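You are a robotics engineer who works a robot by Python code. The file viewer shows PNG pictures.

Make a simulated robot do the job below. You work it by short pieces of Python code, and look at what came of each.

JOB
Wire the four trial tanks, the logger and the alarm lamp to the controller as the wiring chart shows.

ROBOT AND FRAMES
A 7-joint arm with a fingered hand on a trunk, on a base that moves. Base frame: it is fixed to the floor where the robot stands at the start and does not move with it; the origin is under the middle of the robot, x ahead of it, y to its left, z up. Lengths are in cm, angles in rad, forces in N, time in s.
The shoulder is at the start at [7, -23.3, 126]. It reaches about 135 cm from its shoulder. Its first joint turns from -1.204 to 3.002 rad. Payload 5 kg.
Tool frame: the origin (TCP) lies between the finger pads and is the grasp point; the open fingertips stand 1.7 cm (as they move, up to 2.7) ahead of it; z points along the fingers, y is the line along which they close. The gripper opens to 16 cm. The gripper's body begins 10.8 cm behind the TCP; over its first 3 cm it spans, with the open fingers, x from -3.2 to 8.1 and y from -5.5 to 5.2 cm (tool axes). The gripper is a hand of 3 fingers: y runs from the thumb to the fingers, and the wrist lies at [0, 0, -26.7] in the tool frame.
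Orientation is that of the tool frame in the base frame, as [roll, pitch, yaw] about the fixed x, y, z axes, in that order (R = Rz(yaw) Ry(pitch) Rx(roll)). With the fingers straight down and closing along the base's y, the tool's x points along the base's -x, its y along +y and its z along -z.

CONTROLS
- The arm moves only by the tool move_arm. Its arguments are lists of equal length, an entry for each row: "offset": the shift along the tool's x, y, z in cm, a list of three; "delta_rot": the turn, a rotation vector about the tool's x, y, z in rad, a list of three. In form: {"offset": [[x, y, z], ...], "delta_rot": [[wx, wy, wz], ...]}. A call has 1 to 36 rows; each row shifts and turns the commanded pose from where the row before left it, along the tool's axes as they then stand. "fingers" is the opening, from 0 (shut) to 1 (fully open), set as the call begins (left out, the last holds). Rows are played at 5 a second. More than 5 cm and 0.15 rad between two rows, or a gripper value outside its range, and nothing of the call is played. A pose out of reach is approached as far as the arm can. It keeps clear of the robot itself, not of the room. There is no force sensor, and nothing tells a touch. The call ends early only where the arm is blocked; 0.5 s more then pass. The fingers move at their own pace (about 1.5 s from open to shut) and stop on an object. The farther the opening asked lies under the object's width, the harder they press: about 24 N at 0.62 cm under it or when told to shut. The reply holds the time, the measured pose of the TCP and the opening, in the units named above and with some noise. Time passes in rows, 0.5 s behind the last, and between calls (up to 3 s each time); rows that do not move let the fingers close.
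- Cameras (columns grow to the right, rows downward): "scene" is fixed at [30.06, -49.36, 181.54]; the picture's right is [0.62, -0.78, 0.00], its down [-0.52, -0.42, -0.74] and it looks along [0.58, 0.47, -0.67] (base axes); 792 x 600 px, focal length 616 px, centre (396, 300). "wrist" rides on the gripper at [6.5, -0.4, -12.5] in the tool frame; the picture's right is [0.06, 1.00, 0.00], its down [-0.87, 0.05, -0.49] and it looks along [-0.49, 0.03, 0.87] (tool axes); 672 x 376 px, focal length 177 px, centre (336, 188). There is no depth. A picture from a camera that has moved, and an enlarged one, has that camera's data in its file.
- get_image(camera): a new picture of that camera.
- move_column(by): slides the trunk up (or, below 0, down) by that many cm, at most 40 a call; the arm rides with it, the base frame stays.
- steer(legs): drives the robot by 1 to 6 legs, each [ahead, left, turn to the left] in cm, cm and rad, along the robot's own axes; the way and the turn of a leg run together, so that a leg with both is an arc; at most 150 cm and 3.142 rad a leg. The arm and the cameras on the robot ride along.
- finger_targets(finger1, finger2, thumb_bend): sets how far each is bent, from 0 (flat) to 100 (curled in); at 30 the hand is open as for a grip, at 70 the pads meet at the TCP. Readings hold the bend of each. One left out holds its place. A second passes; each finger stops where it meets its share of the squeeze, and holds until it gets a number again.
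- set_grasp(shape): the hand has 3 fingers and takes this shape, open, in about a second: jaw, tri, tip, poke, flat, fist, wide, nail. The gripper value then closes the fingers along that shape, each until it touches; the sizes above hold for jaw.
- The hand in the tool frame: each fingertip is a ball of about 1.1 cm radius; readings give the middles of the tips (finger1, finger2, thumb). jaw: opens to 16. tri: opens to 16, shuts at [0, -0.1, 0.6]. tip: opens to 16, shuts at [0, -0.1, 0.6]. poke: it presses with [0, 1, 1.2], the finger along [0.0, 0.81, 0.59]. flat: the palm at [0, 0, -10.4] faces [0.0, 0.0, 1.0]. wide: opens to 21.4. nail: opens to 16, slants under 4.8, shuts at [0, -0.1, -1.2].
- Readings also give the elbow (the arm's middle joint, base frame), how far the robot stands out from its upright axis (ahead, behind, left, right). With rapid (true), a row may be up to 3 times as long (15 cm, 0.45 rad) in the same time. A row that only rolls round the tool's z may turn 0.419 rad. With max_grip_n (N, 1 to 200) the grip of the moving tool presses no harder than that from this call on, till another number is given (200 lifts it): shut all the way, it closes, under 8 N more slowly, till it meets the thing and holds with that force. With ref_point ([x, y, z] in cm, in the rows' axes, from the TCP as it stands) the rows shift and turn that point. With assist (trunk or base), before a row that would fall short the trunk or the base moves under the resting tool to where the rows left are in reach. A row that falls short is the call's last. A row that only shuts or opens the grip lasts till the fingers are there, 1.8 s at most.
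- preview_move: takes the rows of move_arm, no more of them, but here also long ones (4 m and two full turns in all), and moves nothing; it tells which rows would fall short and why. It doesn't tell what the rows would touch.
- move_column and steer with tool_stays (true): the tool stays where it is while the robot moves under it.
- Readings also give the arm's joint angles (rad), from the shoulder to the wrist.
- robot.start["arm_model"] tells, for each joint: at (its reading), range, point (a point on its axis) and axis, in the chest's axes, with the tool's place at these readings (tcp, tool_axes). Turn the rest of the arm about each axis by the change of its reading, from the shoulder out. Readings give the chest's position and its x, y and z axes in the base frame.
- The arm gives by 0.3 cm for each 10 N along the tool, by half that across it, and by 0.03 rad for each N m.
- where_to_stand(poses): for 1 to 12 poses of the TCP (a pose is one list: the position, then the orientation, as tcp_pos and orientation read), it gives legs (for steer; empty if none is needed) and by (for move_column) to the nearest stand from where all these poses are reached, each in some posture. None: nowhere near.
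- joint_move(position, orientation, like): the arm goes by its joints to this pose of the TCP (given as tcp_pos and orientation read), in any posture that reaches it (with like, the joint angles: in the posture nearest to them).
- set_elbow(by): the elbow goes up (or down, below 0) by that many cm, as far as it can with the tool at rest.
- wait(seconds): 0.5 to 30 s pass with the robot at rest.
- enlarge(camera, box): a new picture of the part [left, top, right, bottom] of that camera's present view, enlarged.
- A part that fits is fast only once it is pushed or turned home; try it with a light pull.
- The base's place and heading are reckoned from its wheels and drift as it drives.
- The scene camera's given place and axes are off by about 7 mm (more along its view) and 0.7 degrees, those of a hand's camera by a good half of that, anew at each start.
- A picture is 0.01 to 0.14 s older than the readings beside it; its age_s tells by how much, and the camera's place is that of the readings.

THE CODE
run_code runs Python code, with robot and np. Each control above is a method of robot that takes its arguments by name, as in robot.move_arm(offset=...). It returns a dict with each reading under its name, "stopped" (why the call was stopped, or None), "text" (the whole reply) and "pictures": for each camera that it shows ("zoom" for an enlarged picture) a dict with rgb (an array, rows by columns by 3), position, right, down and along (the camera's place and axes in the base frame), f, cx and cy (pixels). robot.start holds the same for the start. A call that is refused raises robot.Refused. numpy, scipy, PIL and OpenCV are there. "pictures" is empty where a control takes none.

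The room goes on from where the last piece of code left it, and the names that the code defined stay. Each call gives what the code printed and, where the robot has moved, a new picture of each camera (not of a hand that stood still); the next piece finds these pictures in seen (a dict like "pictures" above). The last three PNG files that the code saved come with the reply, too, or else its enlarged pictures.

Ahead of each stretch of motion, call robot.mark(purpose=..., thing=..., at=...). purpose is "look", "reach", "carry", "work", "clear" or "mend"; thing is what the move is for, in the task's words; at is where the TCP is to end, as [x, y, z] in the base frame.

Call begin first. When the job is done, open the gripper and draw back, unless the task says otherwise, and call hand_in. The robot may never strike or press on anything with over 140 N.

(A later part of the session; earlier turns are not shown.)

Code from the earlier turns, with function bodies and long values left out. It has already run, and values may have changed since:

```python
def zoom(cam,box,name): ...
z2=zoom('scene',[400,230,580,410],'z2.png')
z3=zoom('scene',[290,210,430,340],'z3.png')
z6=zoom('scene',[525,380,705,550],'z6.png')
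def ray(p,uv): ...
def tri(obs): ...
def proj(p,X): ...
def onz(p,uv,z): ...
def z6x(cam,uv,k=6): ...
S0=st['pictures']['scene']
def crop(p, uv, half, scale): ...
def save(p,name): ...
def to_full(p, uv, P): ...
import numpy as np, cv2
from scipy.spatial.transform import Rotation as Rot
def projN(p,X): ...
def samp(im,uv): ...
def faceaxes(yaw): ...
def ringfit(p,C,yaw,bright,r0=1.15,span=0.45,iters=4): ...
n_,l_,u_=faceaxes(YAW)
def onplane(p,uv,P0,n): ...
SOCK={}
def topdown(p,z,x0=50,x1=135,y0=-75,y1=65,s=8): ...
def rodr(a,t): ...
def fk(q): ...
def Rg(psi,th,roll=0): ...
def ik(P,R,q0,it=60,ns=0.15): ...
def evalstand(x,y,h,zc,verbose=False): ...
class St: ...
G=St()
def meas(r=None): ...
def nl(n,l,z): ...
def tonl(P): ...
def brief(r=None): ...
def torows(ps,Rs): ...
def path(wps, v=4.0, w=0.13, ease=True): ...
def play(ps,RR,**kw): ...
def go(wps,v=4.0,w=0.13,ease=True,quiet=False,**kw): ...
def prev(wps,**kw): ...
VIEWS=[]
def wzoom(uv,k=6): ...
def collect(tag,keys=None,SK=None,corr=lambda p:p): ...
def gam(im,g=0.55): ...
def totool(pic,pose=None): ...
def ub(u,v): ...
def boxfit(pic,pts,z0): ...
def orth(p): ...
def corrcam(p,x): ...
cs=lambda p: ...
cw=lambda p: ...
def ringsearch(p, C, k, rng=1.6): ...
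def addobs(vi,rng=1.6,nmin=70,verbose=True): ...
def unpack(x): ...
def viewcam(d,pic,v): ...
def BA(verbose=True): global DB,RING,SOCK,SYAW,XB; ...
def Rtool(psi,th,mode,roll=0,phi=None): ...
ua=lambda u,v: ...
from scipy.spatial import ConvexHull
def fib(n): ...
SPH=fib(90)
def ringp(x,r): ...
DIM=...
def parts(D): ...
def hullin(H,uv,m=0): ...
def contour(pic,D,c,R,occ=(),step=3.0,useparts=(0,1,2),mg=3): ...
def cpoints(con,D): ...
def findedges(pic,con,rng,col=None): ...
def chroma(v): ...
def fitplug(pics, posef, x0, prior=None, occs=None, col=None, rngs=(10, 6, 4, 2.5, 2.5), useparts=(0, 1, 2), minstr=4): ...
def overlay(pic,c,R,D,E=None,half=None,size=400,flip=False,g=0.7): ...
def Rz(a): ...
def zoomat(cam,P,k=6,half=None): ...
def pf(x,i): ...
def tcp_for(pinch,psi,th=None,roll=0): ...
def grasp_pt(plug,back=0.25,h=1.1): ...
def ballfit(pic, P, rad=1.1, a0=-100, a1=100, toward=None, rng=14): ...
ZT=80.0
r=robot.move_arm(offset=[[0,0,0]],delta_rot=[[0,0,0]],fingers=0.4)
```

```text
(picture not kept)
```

```python
r=robot.finger_targets(finger1=63,finger2=100);G.r=r;brief()
r=robot.wait(seconds=2);G.r=r;brief()
if r['bend'][1]>=99 and r['fingertips'][2][2]>0.3:
    r=robot.finger_targets(thumb_bend=66);G.r=r;brief()
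save(np.zeros((8,8,3),np.uint8),'a.png')
```

```text
t 26.3 stop None tcp [96.92 -6.49 87.37] nl [96.65  9.71 87.37] err [ 0.11 -0.05  0.21] rerr [-0.0, -0.004, 0.005] w 5.61 bend [63.0, 78.0, 53.0] 
  tips [[1.47, 2.6, 0.63], [-1.49, -0.39, -0.93], [0.05, -4.45, 0.5]] q [1.518, 1.058, -2.18, 1.592, -0.454, 0.541, -0.368] elb [61.12, -40.58, 142.34]
t 28.3 stop None tcp [96.93 -6.49 87.37] nl [96.66  9.71 87.37] err [ 0.12 -0.05  0.21] rerr [-0.0, -0.004, 0.005] w 5.6 bend [63.0, 100.0, 38.0] 
  tips [[1.47, 2.6, 0.63], [-1.45, -2.43, -5.14], [-0.02, -4.45, 0.44]] q [1.518, 1.058, -2.18, 1.592, -0.454, 0.541, -0.368] elb [61.12, -40.58, 142.34]
t 29.4 stop None tcp [96.92 -6.49 87.37] nl [96.65  9.71 87.37] err [ 0.11 -0.05  0.21] rerr [-0.0, -0.004, 0.005] w 2.58 bend [63.0, 100.0, 67.0] 
  tips [[1.47, 2.6, 0.63], [-1.45, -2.43, -5.14], [0.04, -1.15, -0.31]] q [1.518, 1.058, -2.18, 1.592, -0.454, 0.541, -0.368] elb [61.12, -40.58, 142.34]
at 29 s; pictures: scene, wrist, a.png
```

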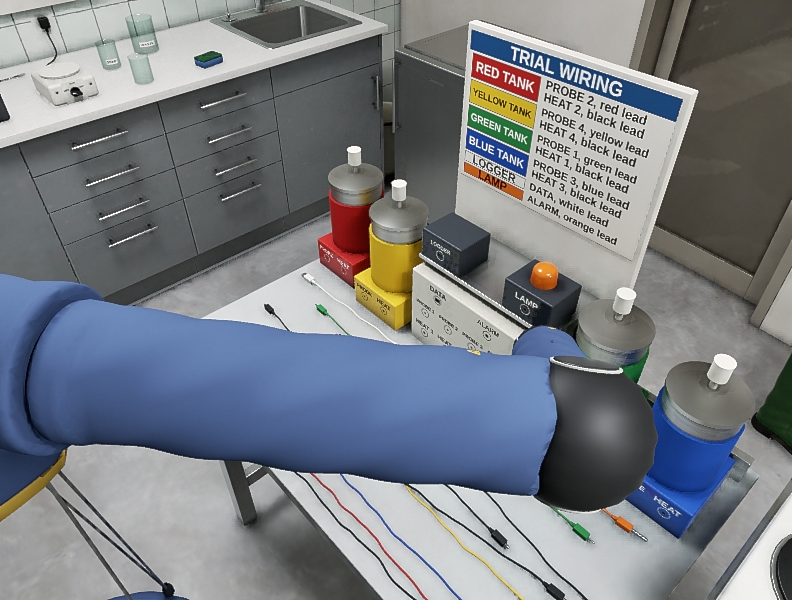

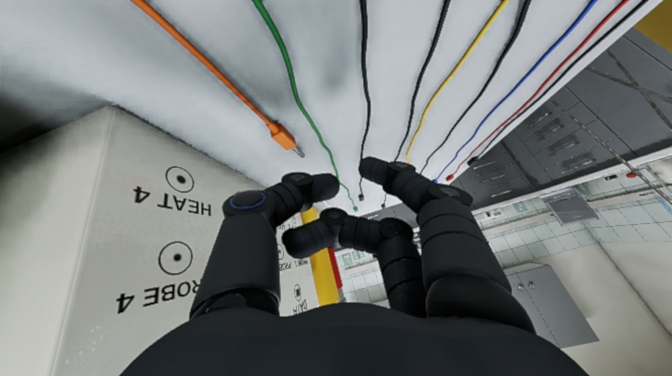

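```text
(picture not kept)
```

```python
r=robot.move_arm(offset=[[0,0,0]],delta_rot=[[0,0,0]],fingers=0.06);G.r=r;brief()
if r['bend'][1]<72 and r['fingertips'][2][2]>0.3:
    r=robot.finger_targets(finger1=63,finger2=100);G.r=r;brief()
    r=robot.wait(seconds=2);G.r=r;brief()
save(np.zeros((8,8,3),np.uint8),'a.png')
```

```text
t 32.3 stop None tcp [96.93 -6.49 87.37] nl [96.66  9.71 87.37] err [ 0.12 -0.05  0.21] rerr [-0.0, -0.004, 0.005] w 0.87 bend [70.0, 70.0, 68.0] 
  tips [[1.54, 1.19, 0.51], [-1.45, 1.18, 0.52], [-0.06, -1.49, 0.39]] q [1.518, 1.058, -2.18, 1.592, -0.454, 0.541, -0.368] elb [61.12, -40.58, 142.34]
t 33.6 stop None tcp [96.92 -6.49 87.37] nl [96.65  9.71 87.37] err [ 0.11 -0.05  0.21] rerr [-0.0, -0.004, 0.005] w 3.25 bend [63.0, 80.0, 67.0] 
  tips [[1.54, 2.46, 0.72], [-1.52, -1.07, -0.68], [0.0, -1.96, 0.61]] q [1.518, 1.058, -2.18, 1.592, -0.454, 0.541, -0.368] elb [61.12, -40.58, 142.34]
t 35.6 stop None tcp [96.92 -6.49 87.37] nl [96.65  9.71 87.37] err [ 0.11 -0.05  0.21] rerr [-0.0, -0.004, 0.005] w 3.26 bend [63.0, 81.0, 67.0] 
  tips [[1.54, 2.46, 0.72], [-1.57, -1.32, -0.99], [-0.01, -2.1, 0.64]] q [1.518, 1.058, -2.18, 1.592, -0.454, 0.541, -0.368] elb [61.12, -40.58, 142.34]
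at 36 s; pictures: scene, wrist, a.png
```

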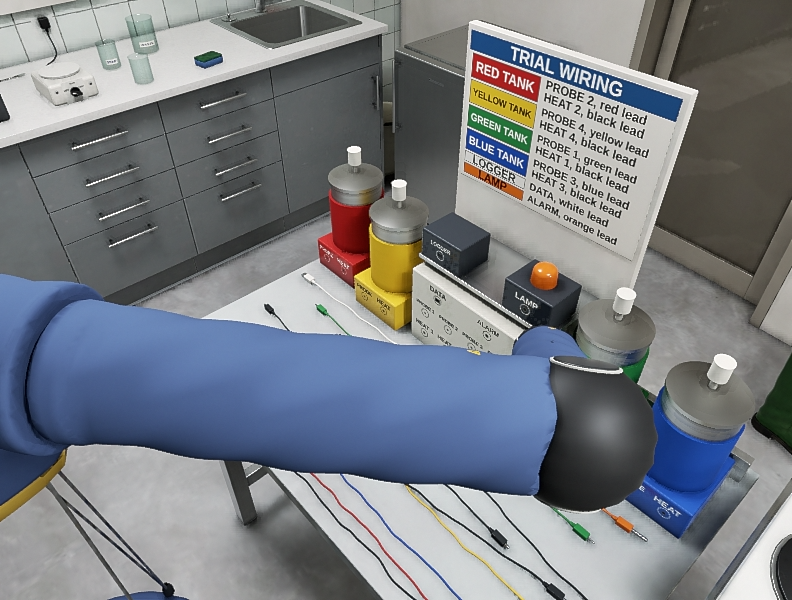

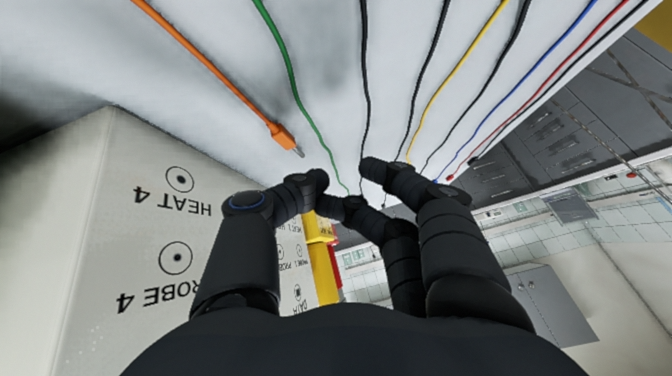

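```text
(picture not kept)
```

```python
def fb():
    r=G.r;print('t',r['clock'],'bend',r['bend'],'tips',r['fingertips'],'w',r['grip_width'])
G.r=robot.finger_targets(thumb_bend=56);fb()
G.r=robot.finger_targets(finger2=92);fb()
G.r=robot.wait(seconds=0.6);fb()
t0=G.r['bend'][2]
for b2 in(94,96,98):
    if abs(G.r['bend'][2]-56)>2.5: break
    G.r=robot.finger_targets(finger2=b2);fb()
save(np.zeros((8,8,3),np.uint8),'a.png')
```

```text
t 36.8 bend [63.0, 90.0, 44.0] tips [[1.54, 2.46, 0.72], [-1.52, -2.42, -2.87], [-0.06, -3.98, 0.54]] w 5.17
t 38.0 bend [63.0, 92.0, 57.0] tips [[1.54, 2.46, 0.72], [-1.51, -2.28, -3.51], [-0.07, -2.9, -0.31]] w 4.18
t 38.6 bend [63.0, 92.0, 57.0] tips [[1.54, 2.46, 0.72], [-1.51, -2.28, -3.51], [-0.07, -2.9, -0.31]] w 4.11
t 39.5 bend [63.0, 94.0, 57.0] tips [[1.54, 2.46, 0.72], [-1.46, -2.44, -3.89], [-0.07, -2.9, -0.31]] w 4.11
t 40.4 bend [63.0, 96.0, 57.0] tips [[1.54, 2.46, 0.72], [-1.55, -2.51, -4.43], [-0.07, -2.9, -0.31]] w 4.11
t 41.3 bend [63.0, 98.0, 57.0] tips [[1.54, 2.46, 0.72], [-1.48, -2.53, -4.76], [-0.07, -2.9, -0.31]] w 4.11
at 41 s; pictures: scene, wrist, a.png
```

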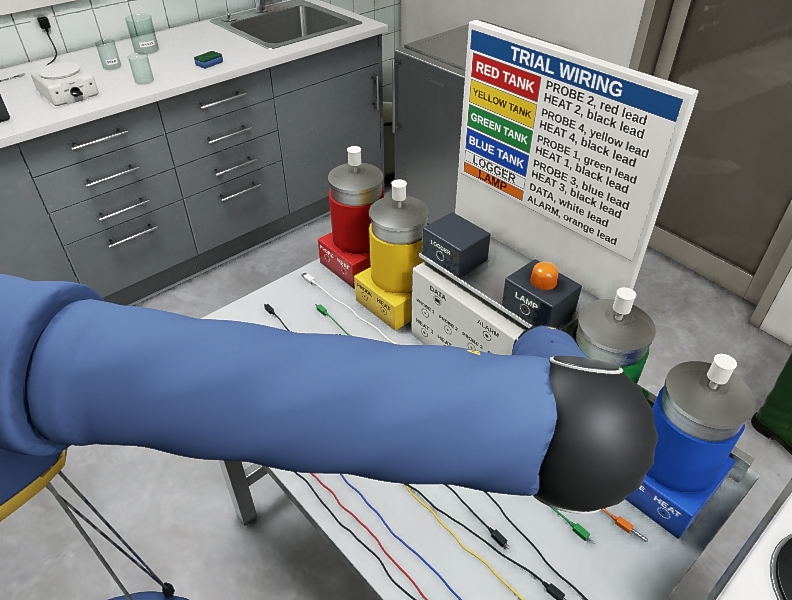

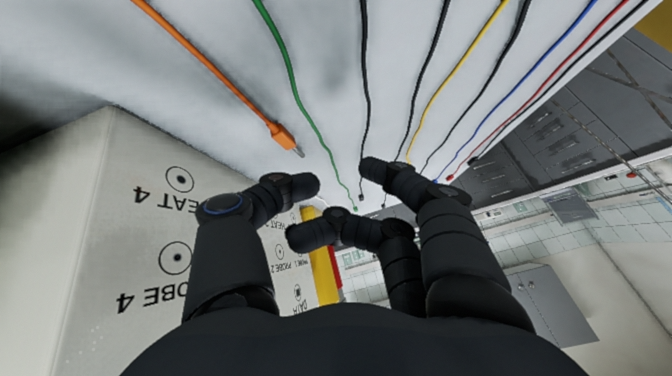

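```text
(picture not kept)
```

```python
def rect(p,n0,l0,l1,z0,z1,s=14):
    ls=np.arange(l1,l0,-1/s);zs=np.arange(z1,z0,-1/s);Z,L=np.meshgrid(zs,ls,indexing='ij')
    P=n0*n_+L[...,None]*l_+Z[...,None]*u_;uv=projN(p,P).astype(np.float32)-0.5
    return cv2.remap(p['rgb'],uv[...,0],uv[...,1],cv2.INTER_CUBIC)
def fp(p,uv,k):
    n,l,u=faceaxes(SYAW[k]);return tonl(onplane(cs(p),uv,SOCK[k],n))
print('ctrl',fp(z2,(139,127),'H1'),fp(z2,(136,347),'H1'),fp(z2,(498,380),'H1'),fp(z2,(458,596),'H1'))
print('yel',fp(z3,(371,305),'YP'),fp(z3,(376,420),'YP'),fp(z3,(555,436),'YP'),fp(z3,(557,556),'YP'))
print('red',fp(z3,(201,135),'RP'),fp(z3,(211,243),'RP'),fp(z3,(364,254),'RP'))
print('grn',fp(z6,(130,38),'GP'),fp(z6,(111,124),'GP'),fp(z6,(357,203),'GP'),fp(z6,(329,287),'GP'))
print('blu',fp(z6,(394,279),'BP'),fp(z6,(360,364),'BP'),fp(z6,(671,475),'BP'),fp(z6,(622,558),'BP'))
print('lamp',fp(z2,(447,160),'LAMP'),fp(z2,(436,250),'LAMP'),fp(z2,(612,254),'LAMP'),fp(z2,(590,343),'LAMP'))
print('log',fp(z2,(170,78),'LOG'),fp(z2,(290,157),'LOG'),fp(z2,(298,68),'LOG'))
for zz in(101.3,101.8): print('shelf',zz,tonl(onz(cs(z2),(161,77),zz)),tonl(onz(cs(z2),(595,358),zz)))
print('cyl front (yellow, green, blue)',tonl(onz(cs(z3),(505,358),87.7)),tonl(onz(cs(z6),(262,104),87.7)),tonl(onz(cs(z6),(550,360),87.7)))
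print('table',[tonl(onz(cs(S0),uv,80)) for uv in((160,340),(742,452))])
print('right counter',[tonl(onz(cs(S0),(792,515),z)) for z in(85,90,95)])
V=VIEWS[2];P=np.array([101,-7,80.6])
VIEWS.append(None);VIEWS.pop();V3=collect('v3');addobs(3,verbose=False);BA()
save(np.zeros((8,8,3),np.uint8),'a.png')
```

```text
ctrl [108.7   31.04 100.03] [108.7   30.88  80.48] [108.34   1.32  99.78] [108.34   1.3   80.82]
yel [106.58  49.01  88.13] [106.58  49.18  80.04] [106.56  34.6   88.57] [106.56  34.49  80.45]
red [109.06  67.24  88.03] [109.06  67.39  80.28] [108.94  52.51  88.21]
grn [111.11  -3.13  88.21] [111.11  -3.19  80.64] [111.17 -17.88  88.02] [111.17 -18.02  80.63]
blu [108.38 -21.85  88.32] [108.38 -21.85  80.63] [108.63 -36.5   88.47] [108.63 -36.55  80.77]
lamp [111.11   8.87 109.49] [111.11   8.7  102.92] [111.11  -2.29 109.96] [111.11  -2.18 103.4 ]
log [111.02  30.72 102.94] [111.02  20.2  102.88] [111.02  20.15 109.6 ]
shelf 101.3 [112.2   32.73 101.3 ] [112.33  -1.99 101.3 ]
shelf 101.8 [111.73  32.26 101.8 ] [111.87  -2.25 101.8 ]
cyl front (yellow, green, blue) [109.29  41.51  87.7 ] [113.13 -10.61  87.7 ] [110.52 -29.43  87.7 ]
table [array([64.12, 68.97, 80.  ]), array([134.55, -35.59,  80.  ])]
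right counter [array([123.7 , -47.49,  85.  ]), array([119.24, -47.28,  90.  ]), array([114.78, -47.06,  95.  ])]
rms [0.47 0.41 1.84] scene [-0.4505, -0.0665, 0.0258, 0.0084, -0.0013, 0.0017] 
wrist [-0.3377, -0.1084, -1.1635, 0.0086, -0.0008, -0.0025] sd [0.1481, 0.2288, 0.1222, 0.0007, 0.0014, 0.0013]
ring,sp,cs,rs,r2,yaw,zt,zc,zl [1.049, 7.0, 7.002, 6.004, 5.994, -0.167, 84.009, 83.966, 105.251] sd [0.009, 0.23, 0.225, 0.225] devyaw [-0.1753, -0.1682, -0.163, -0.1504, -0.1793, -0.1673, -0.1673]
views [[-0.03  0.06 -0.03 -0.12  0.02 -0.01]
 [ 0.04 -0.1  -0.    0.02  0.02  0.03]
 [-0.03 -0.02  0.03  0.07 -0.04  0.02]
 [ 0.    0.04 -0.02  0.04 -0.01 -0.05]]
{'RP': [109.02, 63.7, 84.01], 'YP': [106.56, 45.43, 84.01], 'GP': [111.11, -6.92, 84.01], 'BP': [108.43, -25.64, 84.01], 'H1': [108.64, 26.8, 83.97], 'P4': [108.38, 5.8, 89.97], 'DATA': [108.59, 23.3, 95.96], 'ALARM': [108.42, 9.3, 95.96], 'LOG': [111.01, 25.56, 105.25], 'LAMP': [111.1, 3.57, 105.25]}
at 41 s; pictures: a.png
```

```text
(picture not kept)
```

```python
def caps(a,b,r,n=4): return [np.r_[np.array(a)+(np.array(b)-np.array(a))*t,r] for t in np.linspace(0,1,n)]
def finger_chain(tip,which):
    x,y,z=tip
    if which=='th':
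        dj=np.array([0,y-0.95,z-1.75]);kn=np.array([0,-4.15+0.52*y,-4.8]);b=np.array([0,-4.0,-11])
    else:
        if z>0.2: dj=np.array([x,y+2.3,z-1.55])
        else: dj=np.array([x,y+2.55,z-1.55+0.65*(0.55-z)])
        kn=np.array([x,4.85+0.4*y,-4.55]);b=np.array([x,4.2,-11])
    return np.array(tip,float),dj,kn,b
def handspheres(tips=None,body=True):
    tips=tips or G.r['fingertips'];S=[]
    for t,w in zip(tips,('f','f','th')):
        a,dj,kn,b=finger_chain(t,w);r=1.18 if w=='th' else 1.08
        S+=caps(a,dj,r,3)+caps(dj,kn,r+0.1)+caps(kn,b,r+0.4,5)
    if body:
        for x in(-1.2,1.2):
            for y in(-2.5,0,3.2): S+=caps([x,y,-12.6],[x,y,-15],2.4,2)
        S+=caps([0,-3.5,-12.6],[0,-3,-15],2.3,2)+caps([3,-0.4,-13.5],[6.5,-0.4,-12.8],2.0,3)+caps([0,0,-19],[0,0,-27],5.0,4)
    return np.array(S)
def boxes():
    B=[]
    for g in 'RYGB':
        c=(tonl(SOCK[g+'P'])+tonl(SOCK[g+'H']))/2;B+=[(g,[c[0]-0.1,c[1]-7.5,70],[c[0]+17,c[1]+7.5,88.4]),(g+'cyl',[c[0]+1.8,c[1]-5,88],[c[0]+15,c[1]+5,107])]
    B+=[('C',[108.4,1.3,70],[130,31.3,100]),('shelf',[110.6,-2.6,100],[130,32.5,102.5]),('log',[111,20,102],[121,31,110]),('lamp',[111.1,-2.3,102],[121,9,114]),('chart',[126,-6,80],[132,38,150]),('counter',[20,-100,0],[140,-46.5,92])]
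    return B
def clear(p,R,tips=None,extra=()):
    S=handspheres(tips);X=S[:,:3]@R.T+p;X=np.c_[X@n_,X@l_,X[:,2]];best=(9e9,'')
    for nm,lo,hi in boxes()+list(extra):
        d=np.linalg.norm(np.maximum(np.maximum(np.array(lo)-X,X-np.array(hi)),0),axis=1)-S[:,3]
        if d.min()<best[0]: best=(round(float(d.min()),2),nm,S[d.argmin(),:3].round(1).tolist())
    return best
TH=np.radians(18);PHI=-np.radians(27.5);PC=np.array([-0.75,-0.3,0.52])
TIPS_OPEN=[[1.5,-0.39,-0.93],[-1.5,2.0,0.6],[0,-2.1,0.5]];TIPS_SHUT=[[1.5,-0.39,-0.93],[-1.5,1.15,0.55],[0,-1.75,0.5]]
def tcp_for(pinch,psi,th=None,roll=0):
    R=Rtool(psi,TH if th is None else th,2,roll);return np.array(pinch)-R@PC,R
def pathclear(wp,tips=None,extra=(),**kw):
    ps,RR=path(wp,**kw);return min(clear(p,R,tips,extra) for p,R in zip(ps,RR))
def tablefit(P,psi,kind,cams=('wrist',),col=None,z=None,show='a.png',freez=False,rngs=(12,6,4,2.5,2.5),size=400):
    z=ZT+0.6 if z is None else z;D=DIM[kind];P=np.r_[P[:2],z]
    pics=[zoomat(c,P,half=4) for c in cams];occs=[handocc(p) if c=='wrist' else () for p,c in zip(pics,cams)]
    pf=lambda x,i:(np.r_[x[:2],x[3]],Rz(x[2]),D)
    x,info=fitplug(pics,pf,np.r_[P[:2],psi,z],prior=lambda x:[(x[3]-z)/(1 if freez else 0.002)],col=col,occs=occs,rngs=rngs)
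    if show: save(np.hstack([overlay(p,*pf(x,i),E=info['E'][i],size=size,flip=cams[i]=='wrist') for i,p in enumerate(pics)]),show)
    print('plug',x.round(3).tolist(),'nl',tonl(pf(x,0)[0]),'n',info['n'],'rms %.2f'%info['rms'])
    return dict(c=pf(x,0)[0],psi=x[2],kind=kind,pics=pics)
def handocc(pic,tips=None,pose=None):
    p,R=pose or meas();H=[]
    for t,w in zip(tips or G.r['fingertips'],('f','f','th')):
        a,dj,kn,b=finger_chain(t,w);r=1.22 if w=='th' else 1.1
        for s,e,rr in((a,dj,r),(dj,kn,r+0.2)):
            X=np.r_[s+SPH*rr,e+SPH*(rr+0.25)]@R.T+p;H.append(ConvexHull(projN(pic,X)))
    return H
plug=tablefit([101.0,-7.3,0],1.492,'alarm',col=chroma,freez=True)
gp=grasp_pt(plug,back=0.35,h=1.15)
print('at grasp',clear(*tcp_for(gp,plug['psi']),TIPS_OPEN))
for k in('H1','RH','GH','LAMP'): print(k,clear(*tcp_for(SOCK[k]-1.75*faceaxes(SYAW[k])[0]+0.55*u_,SYAW[k]),TIPS_OPEN))
wp=[tcp_for(gp+nl(-1.0,0,4),plug['psi'])]
print(pathclear(wp,[[1.5,2.6,0.6],[-1.5,2.6,0.6],[0,-2.9,0.5]]));prev(wp)
```

```text
plug [100.773, -7.497, 1.486, 80.631] nl [100.62   9.36  80.63] n 153 rms 0.51
at grasp (1.45, 'C', [0.0, -5.2, -4.8])
H1 (0.1, 'C', [0.0, -5.2, -4.8])
RH (0.36, 'R', [0.0, -2.1, 0.5])
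GH (0.3, 'G', [0.0, -2.1, 0.5])
LAMP (0.28, 'lamp', [0.0, -5.2, -4.8])
(2.06, 'C', [0.0, -5.7, -4.8])
10 every row is in reach
fingertips at the last pose, as now bent (base frame): [[98.2, -10.6, 84.3], [101.5, -7.9, 91.0], [102.6, -7.6, 86.4]]
at 41 s; pictures: scene, wrist, a.png
```

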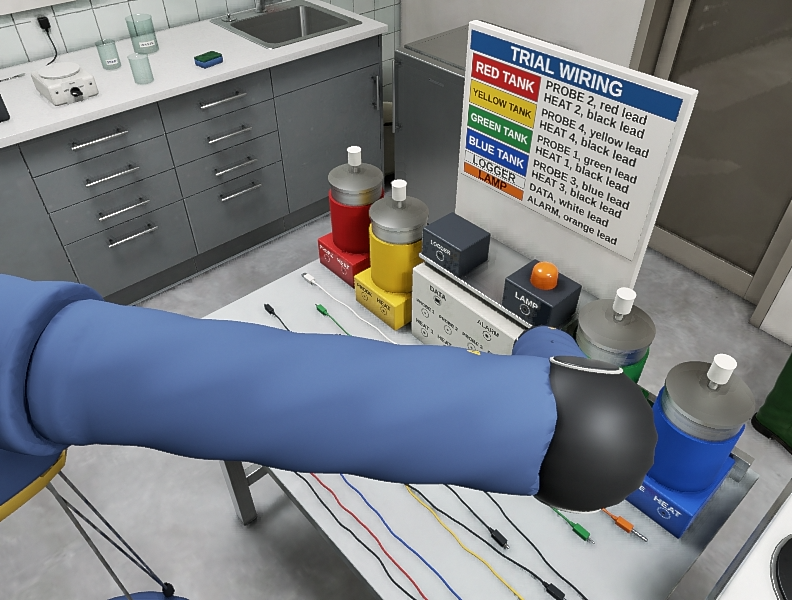

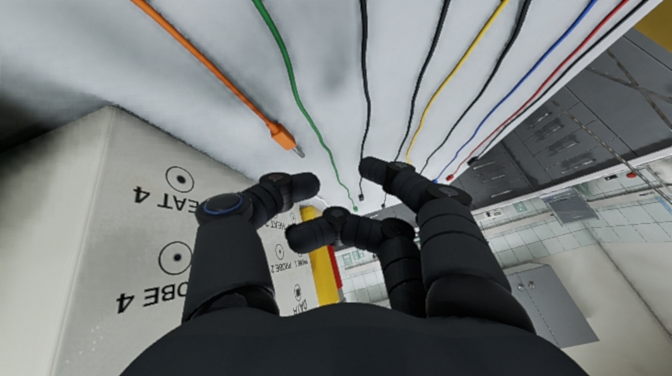

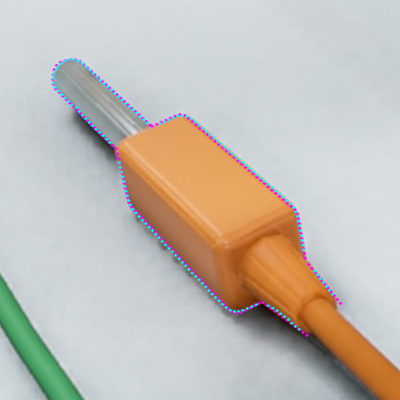

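```python
TH=np.radians(20)
gp=grasp_pt(plug,back=0.35,h=1.15)
robot.mark(purpose='reach',thing='orange lead, left plug',at=list(tcp_for(gp,plug['psi'])[0]))
wp=[tcp_for(gp+nl(-0.6,0,3.0),plug['psi'])]
r=go(wp,fingers=0.17)
G.r=robot.finger_targets(finger1=79,finger2=65,thumb_bend=65);fb()
plug=tablefit(plug['c'],plug['psi'],'alarm',col=chroma)
b=robot.enlarge(camera='wrist',box=[250,100,450,260])['pictures']['zoom'];save(gam(b['rgb'])[::-1,::-1],'b.png')
```

```text
t 43.9 stop None tcp [100.24  -8.81  84.76] nl [100.31   7.97  84.76] err [ 0.09 -0.13  0.4 ] rerr [-0.004, 0.001, 0.003] w 2.69 bend [64.0, 64.0, 63.0] 
  tips [[1.5, 2.38, 0.61], [-1.51, 2.41, 0.65], [0.01, -2.5, 0.49]] q [1.588, 0.932, -2.185, 1.583, -0.735, 0.253, -1.29] elb [67.21, -36.67, 143.25]
t 44.7 bend [78.0, 65.0, 65.0] tips [[1.55, -0.46, -0.71], [-1.56, 2.06, 0.61], [0.0, -2.14, 0.43]] w 1.02
plug [100.831, -7.642, 1.466, 80.6] nl [100.7    9.23  80.6 ] n 50 rms 0.44
at 45 s; pictures: scene, wrist, a.png, b.png
```

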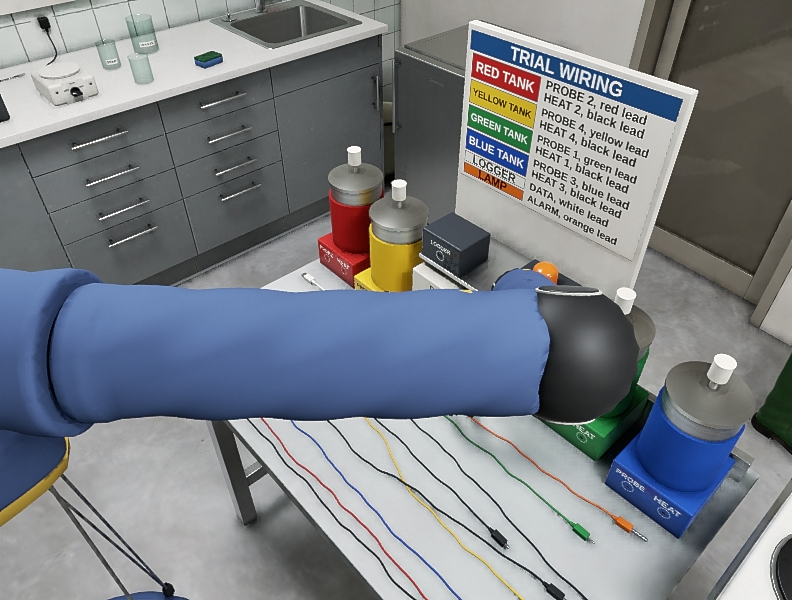

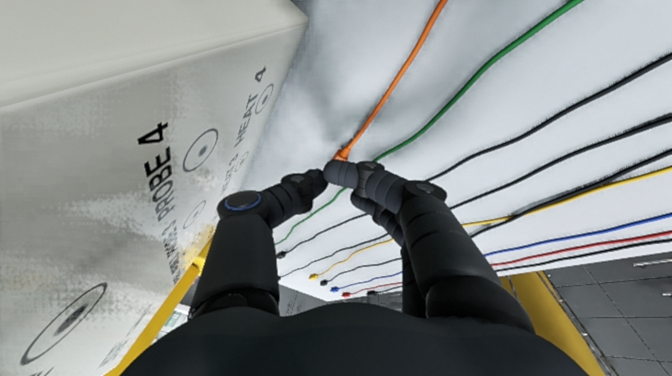

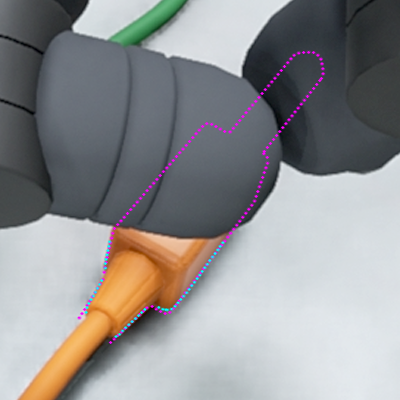

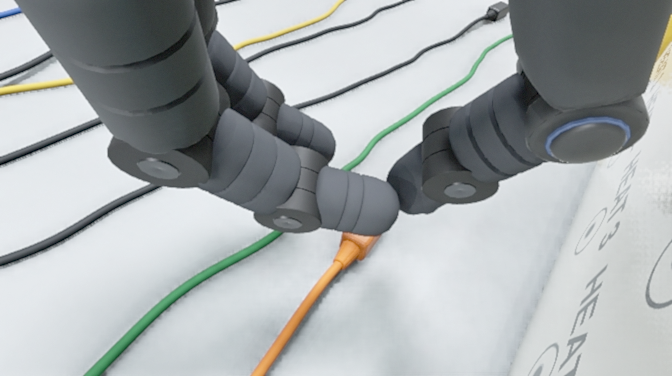

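```python
Ms=[totool(V['W'],V['pose']) for V in VIEWS]
MP=np.array([6.5,-0.4,-12.52]);print(np.mean([m['position'] for m in Ms],0))
MR=Rot.from_matrix([orth(m) for m in Ms]).mean().as_matrix()
def campose(W=None):
    # tool pose as the wrist picture has it
    W=W or robot.get_image(camera='wrist')['pictures']['wrist'];R=orth(W)@MR.T
    return W['position']-R@MP,R
def cmd_for(p,R,cp=None):
    pc,Rc=cp or campose();return G.p+(p-pc),R@Rc.T@G.R
pics=plug['pics'];D=DIM['alarm']
pf=lambda x,i:(np.r_[x[:2],ZT+0.6],Rz(1.486),D)
x,info=fitplug(pics,pf,plug['c'][:2],col=chroma,occs=[handocc(pics[0])]);print(x,info['rms'])
plug['c'][:2]=x;plug['psi']=1.486
print(campose()[0],meas()[0])
gp=grasp_pt(plug,back=0.35,h=1.17)
T=cmd_for(*tcp_for(gp,plug['psi']))
print(clear(*tcp_for(gp,plug['psi'])))
r=go([(T[0]+1.5*u_,T[1],1.2),(T[0],T[1],0.6)])
print('tool',campose()[0]-tcp_for(gp,plug['psi'])[0])
def wview(name='b.png',box=(290,140,400,235),sc=1.0):
    b=robot.enlarge(camera='wrist',box=list(box))['pictures']['zoom'];save(gam(b['rgb'])[::-1,::-1],name);return b
b=wview()
```

```text
[  6.53  -0.41 -12.51]
[100.8   -7.61] 0.5918407304688941
[100.27  -8.86  84.68] [100.23  -8.82  84.78]
(1.38, 'C', [0.0, -5.3, -4.8])
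t 46.6 stop None tcp [100.75  -8.76  81.85] nl [100.8    8.11  81.85] err [ 0.1  -0.04  0.78] rerr [-0.002, 0.007, 0.005] w 0.97 bend [79.0, 66.0, 65.0] 
  tips [[1.55, -0.68, -0.74], [-1.46, 1.87, 0.65], [0.0, -2.14, 0.43]] q [1.538, 0.904, -2.18, 1.527, -0.707, 0.265, -1.306] elb [68.16, -35.6, 141.53]
tool [-0.12  0.12  0.21]
at 47 s; pictures: scene, wrist, b.png
```

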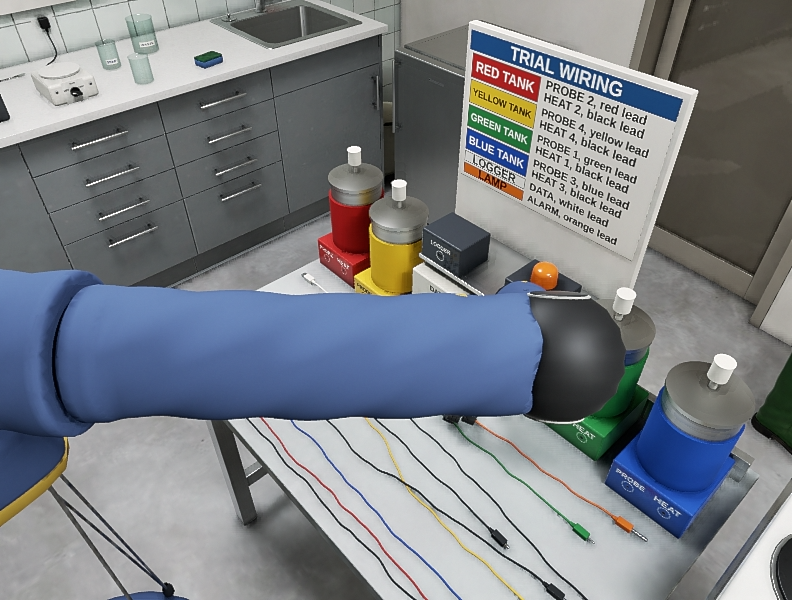

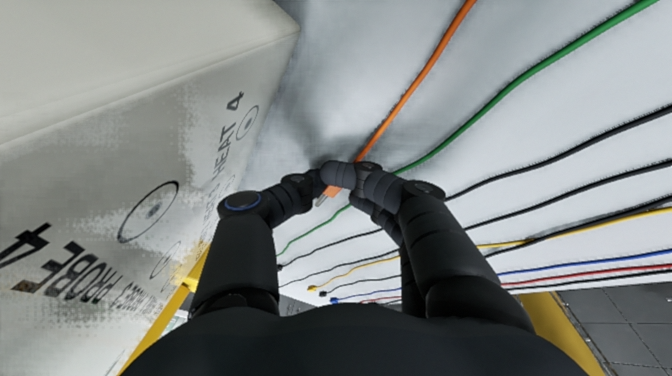

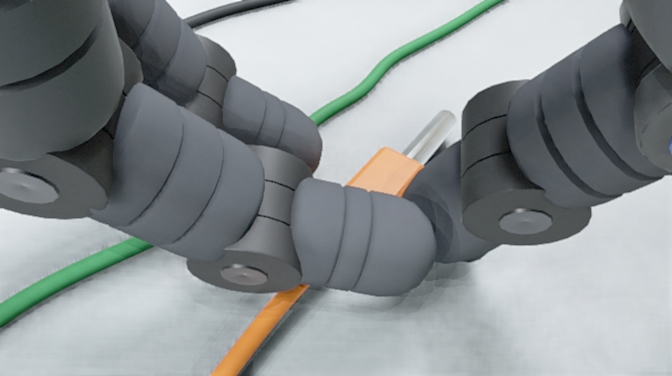

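```python
cp=campose()
pic=zoomat('wrist',plug['c'],half=3.2)
def tipsworld(cp=None):
    p,R=cp or campose();return np.array(G.r['fingertips'])@R.T+p
occ=[handocc(pic,pose=cp)]
pf=lambda x,i:(np.r_[x[:2],x[3]],Rz(x[2]),DIM['alarm'])
x,info=fitplug([pic],pf,np.r_[plug['c'][:2],plug['psi'],80.6],occs=occ,col=chroma,prior=lambda x:[(x[3]-80.6)/0.3])
print(x.round(3).tolist(),info['n'],info['rms'],info['sd'].round(3))
c,Rp,_=pf(x,0)
print('tips in plug frame',(tipsworld(cp)-c)@Rp)
print('tips world',tipsworld(cp),tipsworld(meas()))
im=overlay(pic,c,Rp,DIM['alarm'],E=info['E'][0],size=600,flip=True,half=170)
save(im,'a.png')
s=zoomat('scene',plug['c']);save(gam(crop(s,(396,300),(200,150),2)['rgb']),'b.png')
```

```text
[100.72, -7.62, 1.475, 80.528] 63 0.39046795272691587 [0.03 0.12 0.   0.1 ]
tips in plug frame [[-2.39 -1.38  1.39]
 [-0.56  2.31  0.62]
 [-0.06 -1.92  0.99]]
tips world [[101.86 -10.13  81.92]
 [ 98.37  -7.96  81.15]
 [102.63  -7.86  81.51]] [[101.97 -10.11  82.17]
 [ 98.47  -7.95  81.4 ]
 [102.73  -7.84  81.77]]
at 47 s; pictures: a.png, b.png
```

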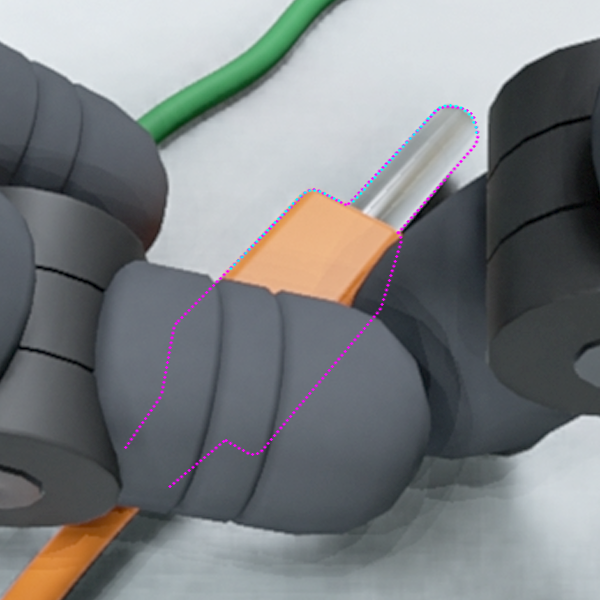

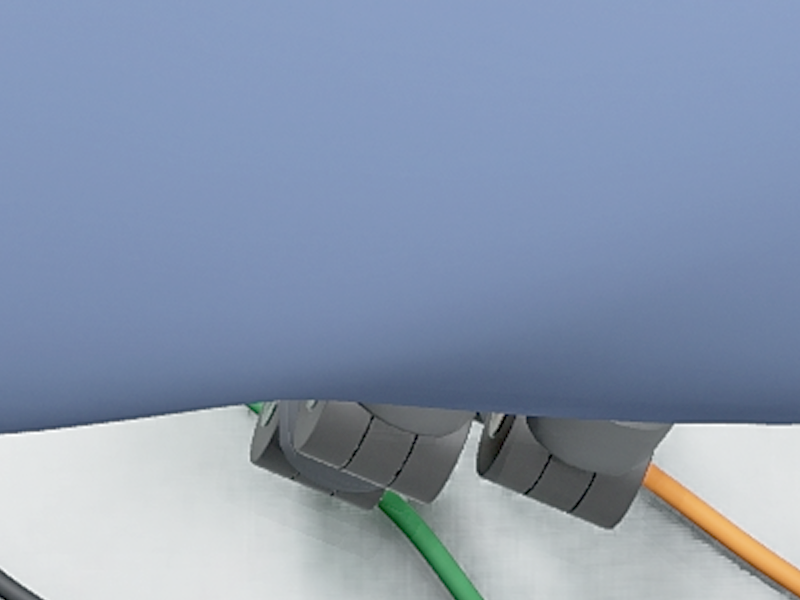

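```python
a=np.array([np.cos(1.475),np.sin(1.475),0]);s_=np.array([-a[1],a[0],0])
piv=tipsworld()[1]+(G.p-campose()[0])
Rr=rodr(a,0.06)
T=(piv+Rr@(G.p-piv)-0.1*s_,Rr@G.R)
print((Rr@(tipsworld()[2]-tipsworld()[1]))[2])
r=go([T],v=0.5,w=0.04)
robot.mark(purpose='reach',thing='orange lead, left plug',at=list(G.p))
G.r=robot.finger_targets(finger2=75,thumb_bend=73);brief()
cp=campose()
pic=zoomat('wrist',plug['c'],half=3.2);occ=[handocc(pic,pose=cp)]
x,info=fitplug([pic],pf,x,occs=occ,col=chroma,prior=lambda x:[(x[3]-80.58)/0.1])
print(x.round(3).tolist(),info['n'],info['rms'],info['sd'].round(3))
c,Rp,_=pf(x,0)
print('tips in plug frame',(tipsworld(cp)-c)@Rp)
save(overlay(pic,c,Rp,DIM['alarm'],E=info['E'][0],size=600,flip=True,half=170),'a.png')
```

```text
0.11309726488949112
t 47.6 stop None tcp [100.98  -8.59  81.64] nl [101.     8.31  81.64] err [0.2  0.14 0.71] rerr [0.005, -0.006, 0.001] w 0.88 bend [79.0, 64.0, 65.0] 
  tips [[1.55, -0.68, -0.74], [-1.4, 2.12, 0.56], [-0.06, -2.13, 0.41]] q [1.532, 0.88, -2.178, 1.482, -0.735, 0.328, -1.3] elb [69.27, -34.59, 141.56]
t 48.7 stop None tcp [101.24  -8.56  81.82] nl [101.25   8.39  81.82] err [0.46 0.17 0.89] rerr [0.006, -0.015, 0.003] w 0.88 bend [78.0, 72.0, 69.0] 
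  tips [[1.54, -0.55, -0.71], [-1.45, 0.7, 0.19], [-0.01, -1.66, 0.61]] q [1.534, 0.883, -2.176, 1.485, -0.73, 0.323, -1.304] elb [69.03, -34.64, 141.71]
numpy/_core/fromnumeric.py:3860: RuntimeWarning: Mean of empty slice.
  return _methods._mean(a, axis=axis, dtype=dtype,
numpy/_core/_methods.py:144: RuntimeWarning: invalid value encountered in scalar divide
  ret = ret.dtype.type(ret / rcount)
[29.551, 431.701, 0.136, 80.58] 0 nan [0.  0.  0.  0.1]
tips in plug frame [[  12.21 -447.53    1.69]
 [  10.27 -444.78    1.7 ]
 [  12.94 -445.4     1.11]]
at 49 s; pictures: scene, wrist, a.png
```

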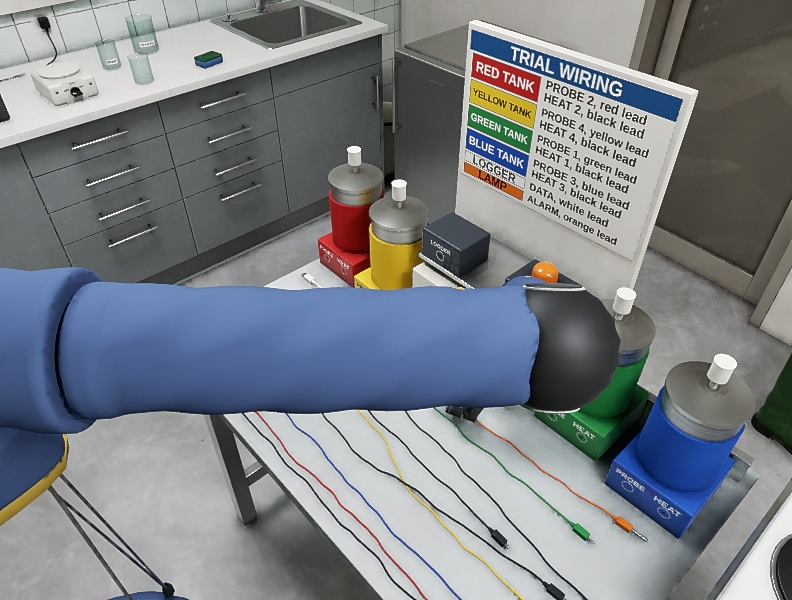

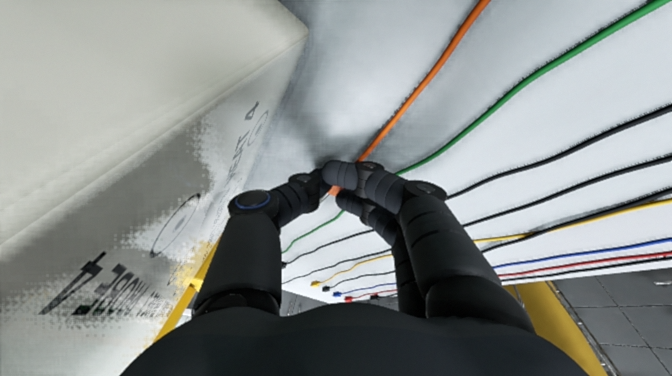

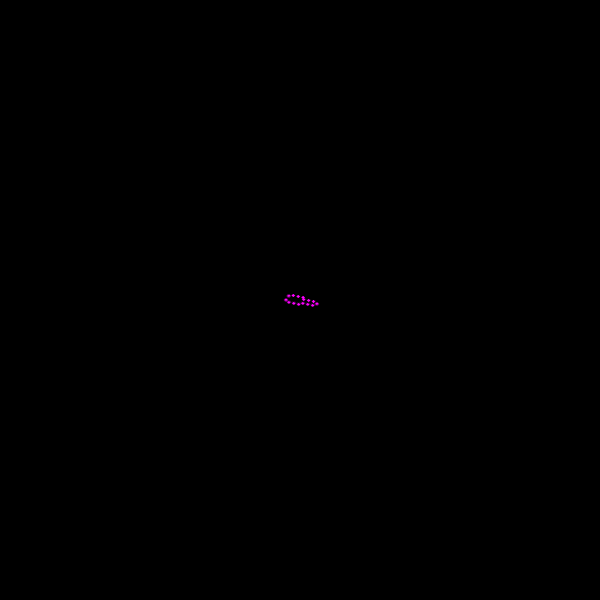

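```python
b=robot.enlarge(camera='wrist',box=[290,155,402,218])['pictures']['zoom']
save(cv2.resize(gam(b['rgb'])[::-1,::-1],None,fx=1.5,fy=1.5,interpolation=cv2.INTER_CUBIC),'b.png')
print(tipsworld(),tipsworld(meas()),plug['c'])
s=zoomat('scene',plug['c']);save(gam(crop(s,(420,330),(200,130),2)['rgb']),'a.png')
print(clear(*campose()))
```

```text
[[102.42 -10.02  82.27]
 [100.13  -7.56  82.28]
 [102.85  -7.82  81.69]] [[102.34  -9.94  82.04]
 [100.04  -7.49  82.04]
 [102.76  -7.74  81.46]] [100.8   -7.61  80.6 ]
(0.71, 'C', [0.0, 0.0, -19.0])
at 49 s; pictures: b.png, a.png
```

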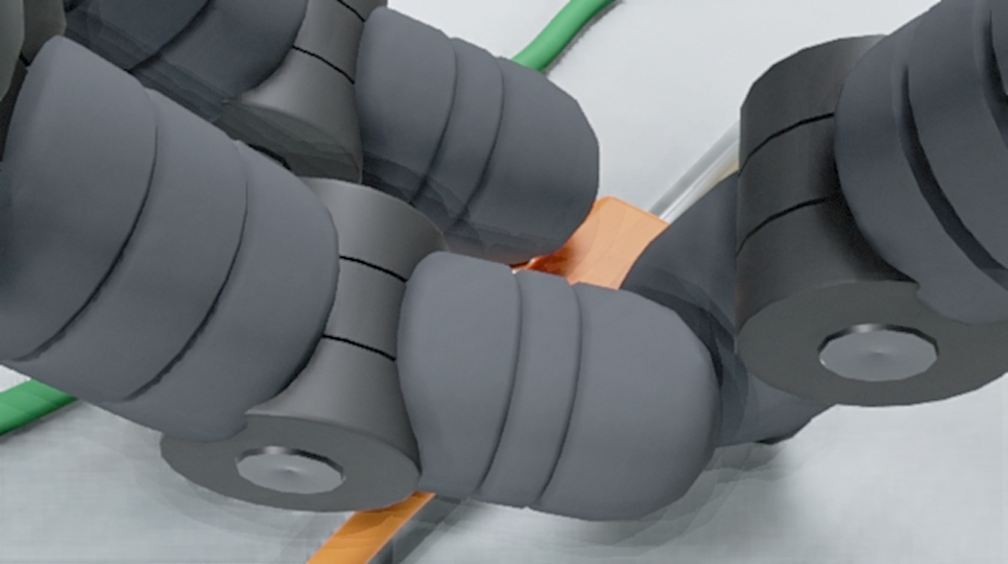

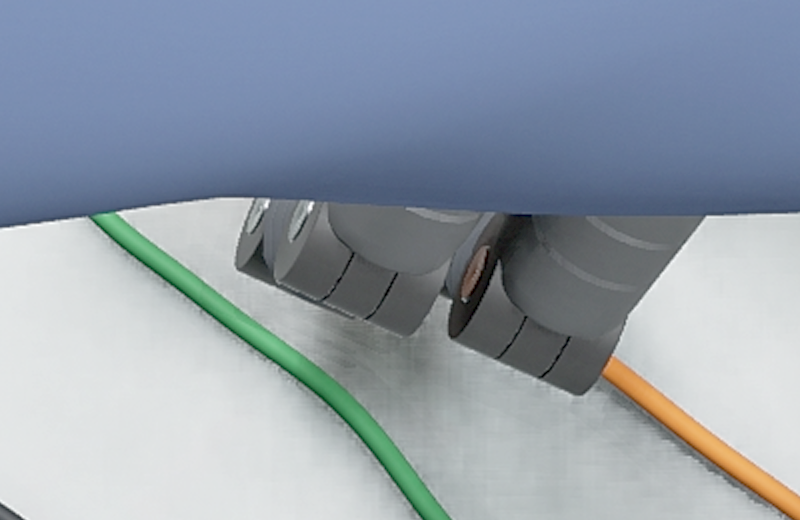

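```python
robot.mark(purpose='mend',thing='orange lead, left plug',at=list(G.p))
G.r=robot.finger_targets(finger2=65,thumb_bend=64);fb()
PC=np.array([-0.75,-0.08,0.53]);PHI=-np.radians(26.5)
def fit_near(plug,col=None,size=500,dpsi=0,rngs=(14,8,4,2.5,2.5),show='a.png',zs=0.1):
    cp=campose();pic=zoomat('wrist',plug['c'],half=3.2);occ=[handocc(pic,pose=cp)];D=DIM[plug['kind']]
    pf=lambda x,i:(np.r_[x[:2],x[3]],Rz(x[2]),D);x0=np.r_[plug['c'][:2],plug['psi']+dpsi,ZT+0.6]
    x,info=fitplug([pic],pf,x0,occs=occ,col=col,prior=lambda x:(x-x0)/[0.6,0.6,0.2,zs],rngs=rngs)
    c,Rp,_=pf(x,0);print('fit',x.round(3).tolist(),info['n'],'%.2f'%info['rms'],info['sd'].round(3).tolist())
    print('tips in plug frame',((tipsworld(cp)-c)@Rp).round(2).tolist())
    if show: save(overlay(pic,c,Rp,D,E=info['E'][0],size=size,flip=True,half=170),show)
    return dict(plug,c=c,psi=x[2])
pn=dict(plug,c=np.array([101.0,-7.6,80.6]),psi=1.42)
pn=fit_near(pn,col=chroma,rngs=(25,14,8,4,2.5,2.5))
brief()
```

```text
t 50.0 bend [79.0, 65.0, 65.0] tips [[1.5, -0.72, -0.8], [-1.51, 2.11, 0.42], [0.0, -2.95, 0.89]] w 1.72
fit [100.956, -7.493, 1.458, 80.729] 95 0.50 [0.023, 0.074, 0.003, 0.058]
tips in plug frame [[-2.34, -1.75, 1.6], [-0.74, 2.22, 1.1], [0.5, -2.92, 0.8]]
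t 50.0 stop None tcp [101.26  -8.76  81.84] nl [101.31   8.19  81.84] err [ 0.48 -0.03  0.91] rerr [0.006, -0.018, 0.001] w 1.72 bend [79.0, 65.0, 65.0] 
  tips [[1.5, -0.72, -0.8], [-1.51, 2.11, 0.42], [0.0, -2.95, 0.89]] q [1.534, 0.885, -2.176, 1.489, -0.728, 0.318, -1.304] elb [69.09, -35.07, 141.46]
at 50 s; pictures: scene, wrist, a.png
```

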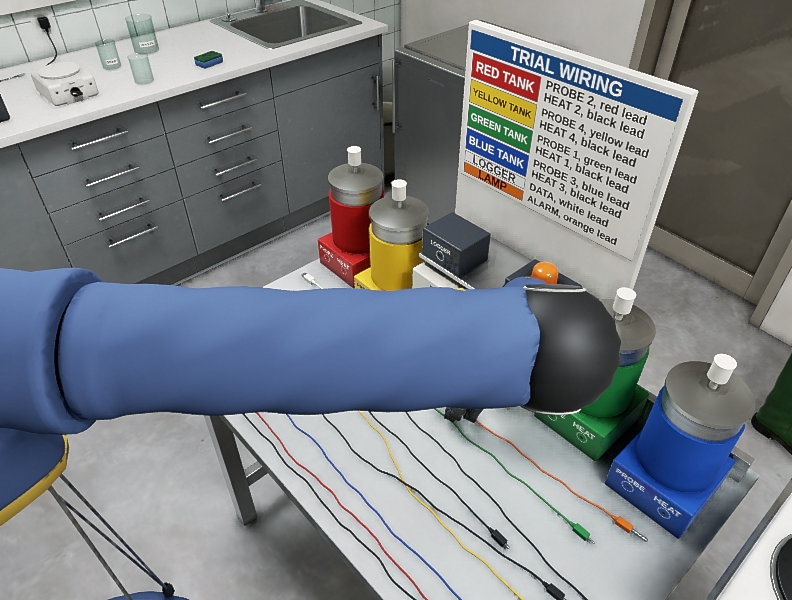

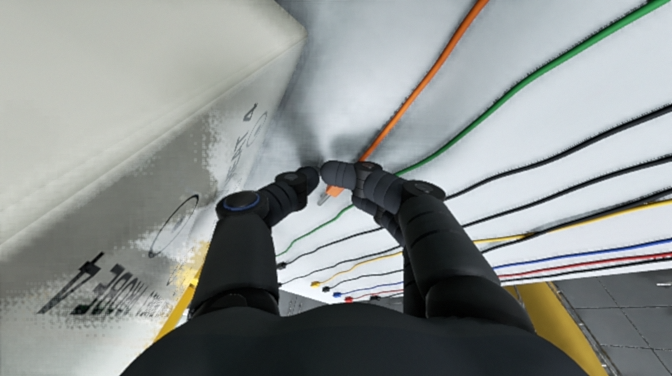

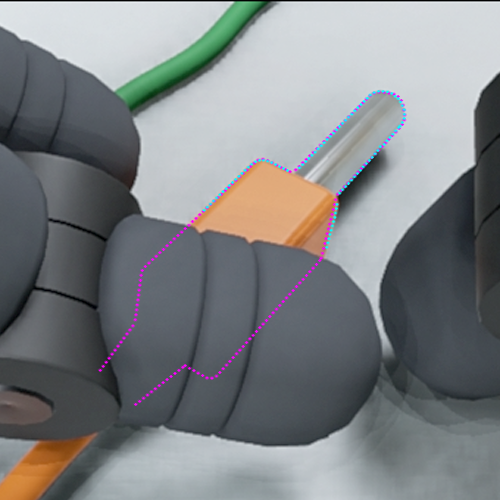

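```python
plug=pn;plug['c'][2]=ZT+0.6
OFF=np.array([0.1,-0.08,0.33])   # measured minus commanded, in free air
gp=grasp_pt(plug,back=0.35,h=1.85)
p,R=tcp_for(gp,plug['psi'])
r=go([(p-OFF,R)],v=0.6,w=0.05)
G.r=robot.finger_targets(finger2=66,thumb_bend=66);fb()
pn=fit_near(plug,col=chroma,zs=0.3)
print(campose()[0],meas()[0])
```

```text
t 51.0 stop None tcp [101.11  -8.7   81.97] nl [101.15   8.23  81.97] err [ 0.13 -0.07  0.19] rerr [-0.005, -0.002, 0.003] w 1.28 bend [79.0, 65.0, 63.0] 
  tips [[1.5, -0.72, -0.8], [-1.46, 2.07, 0.63], [0.04, -2.63, 0.45]] q [1.534, 0.911, -2.164, 1.541, -0.709, 0.239, -1.262] elb [67.93, -35.81, 141.77]
t 51.9 bend [79.0, 66.0, 66.0] tips [[1.5, -0.72, -0.8], [-1.55, 1.77, 0.58], [-0.01, -2.05, 0.45]] w 0.93
fit [101.019, -7.567, 1.457, 80.634] 78 0.43 [0.022, 0.09, 0.003, 0.074]
tips in plug frame [[-2.23, -1.51, 1.74], [-0.25, 2.08, 0.99], [0.03, -2.03, 1.22]]
[101.1   -8.58  81.97] [101.09  -8.73  81.97]
at 52 s; pictures: scene, wrist, a.png
```

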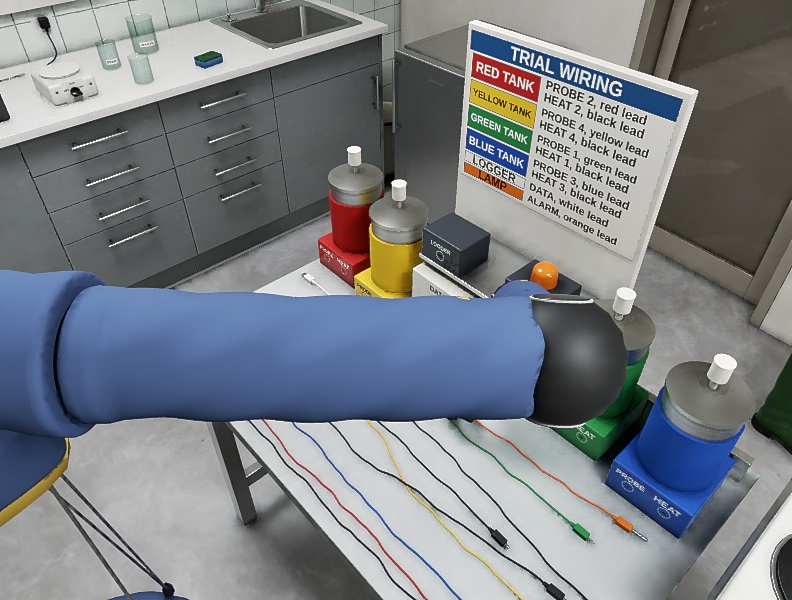

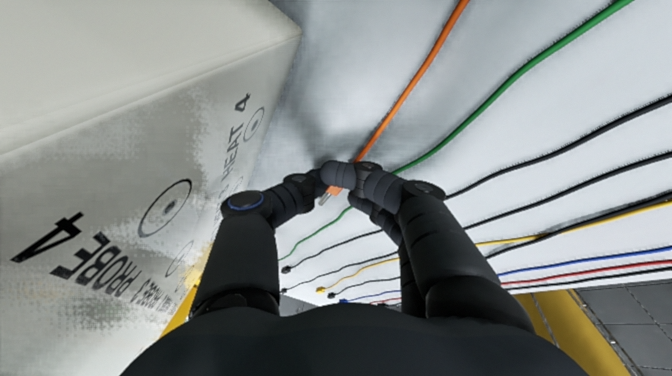

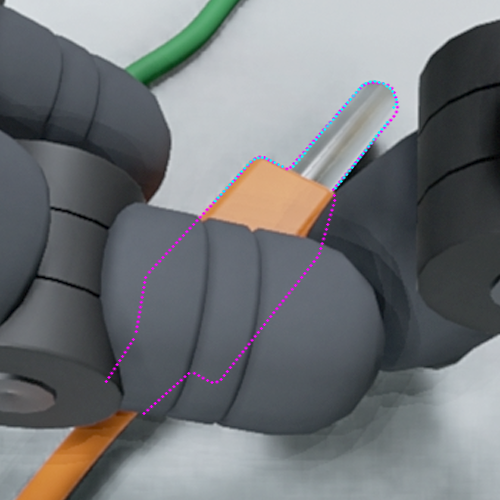

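```python
plug=pn;a=np.array([np.cos(plug['psi']),np.sin(plug['psi']),0])
robot.mark(purpose='reach',thing='orange lead, left plug',at=list(G.p-0.35*u_))
r=go([(G.p-0.36*u_-0.28*a,G.R)],v=0.3)
pn=fit_near(plug,col=chroma,zs=0.3,show=None)
G.r=robot.finger_targets(finger2=70,thumb_bend=70);brief()
pn=fit_near(plug,col=chroma,zs=0.1)
t=np.array(G.r['fingertips']);print('D',np.linalg.norm(t[1]-t[2]))
```

```text
t 53.2 stop None tcp [101.13  -9.02  81.68] nl [101.22   7.92  81.68] err [ 0.18 -0.11  0.26] rerr [-0.003, 0.0, 0.003] w 0.93 bend [79.0, 66.0, 66.0] 
  tips [[1.5, -0.72, -0.8], [-1.55, 1.77, 0.58], [-0.01, -2.05, 0.45]] q [1.529, 0.911, -2.164, 1.531, -0.707, 0.244, -1.267] elb [67.87, -35.81, 141.07]
fit [101.111, -7.691, 1.459, 80.627] 85 0.45 [0.022, 0.094, 0.002, 0.074]
tips in plug frame [[-2.45, -1.6, 1.41], [-0.47, 1.99, 0.65], [-0.2, -2.11, 0.89]]
t 54.5 stop None tcp [101.21  -8.73  81.79] nl [101.25   8.22  81.79] err [0.26 0.18 0.37] rerr [-0.005, -0.002, 0.005] w 0.6 bend [77.0, 68.0, 70.0] 
  tips [[1.54, -0.31, -0.72], [-1.57, 1.33, 0.74], [-0.05, -1.27, 0.56]] q [1.531, 0.913, -2.164, 1.532, -0.705, 0.244, -1.269] elb [68.0, -36.02, 141.72]
fit [100.746, -7.626, 1.279, 80.612] 20 0.37 [0.039, 0.116, 0.019, 0.097]
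tips in plug frame [[-2.29, -1.98, 1.42], [-0.42, 1.26, 0.74], [-0.12, -1.74, 0.85]]
D 3.0170846855864024
at 54 s; pictures: scene, wrist, a.png
```

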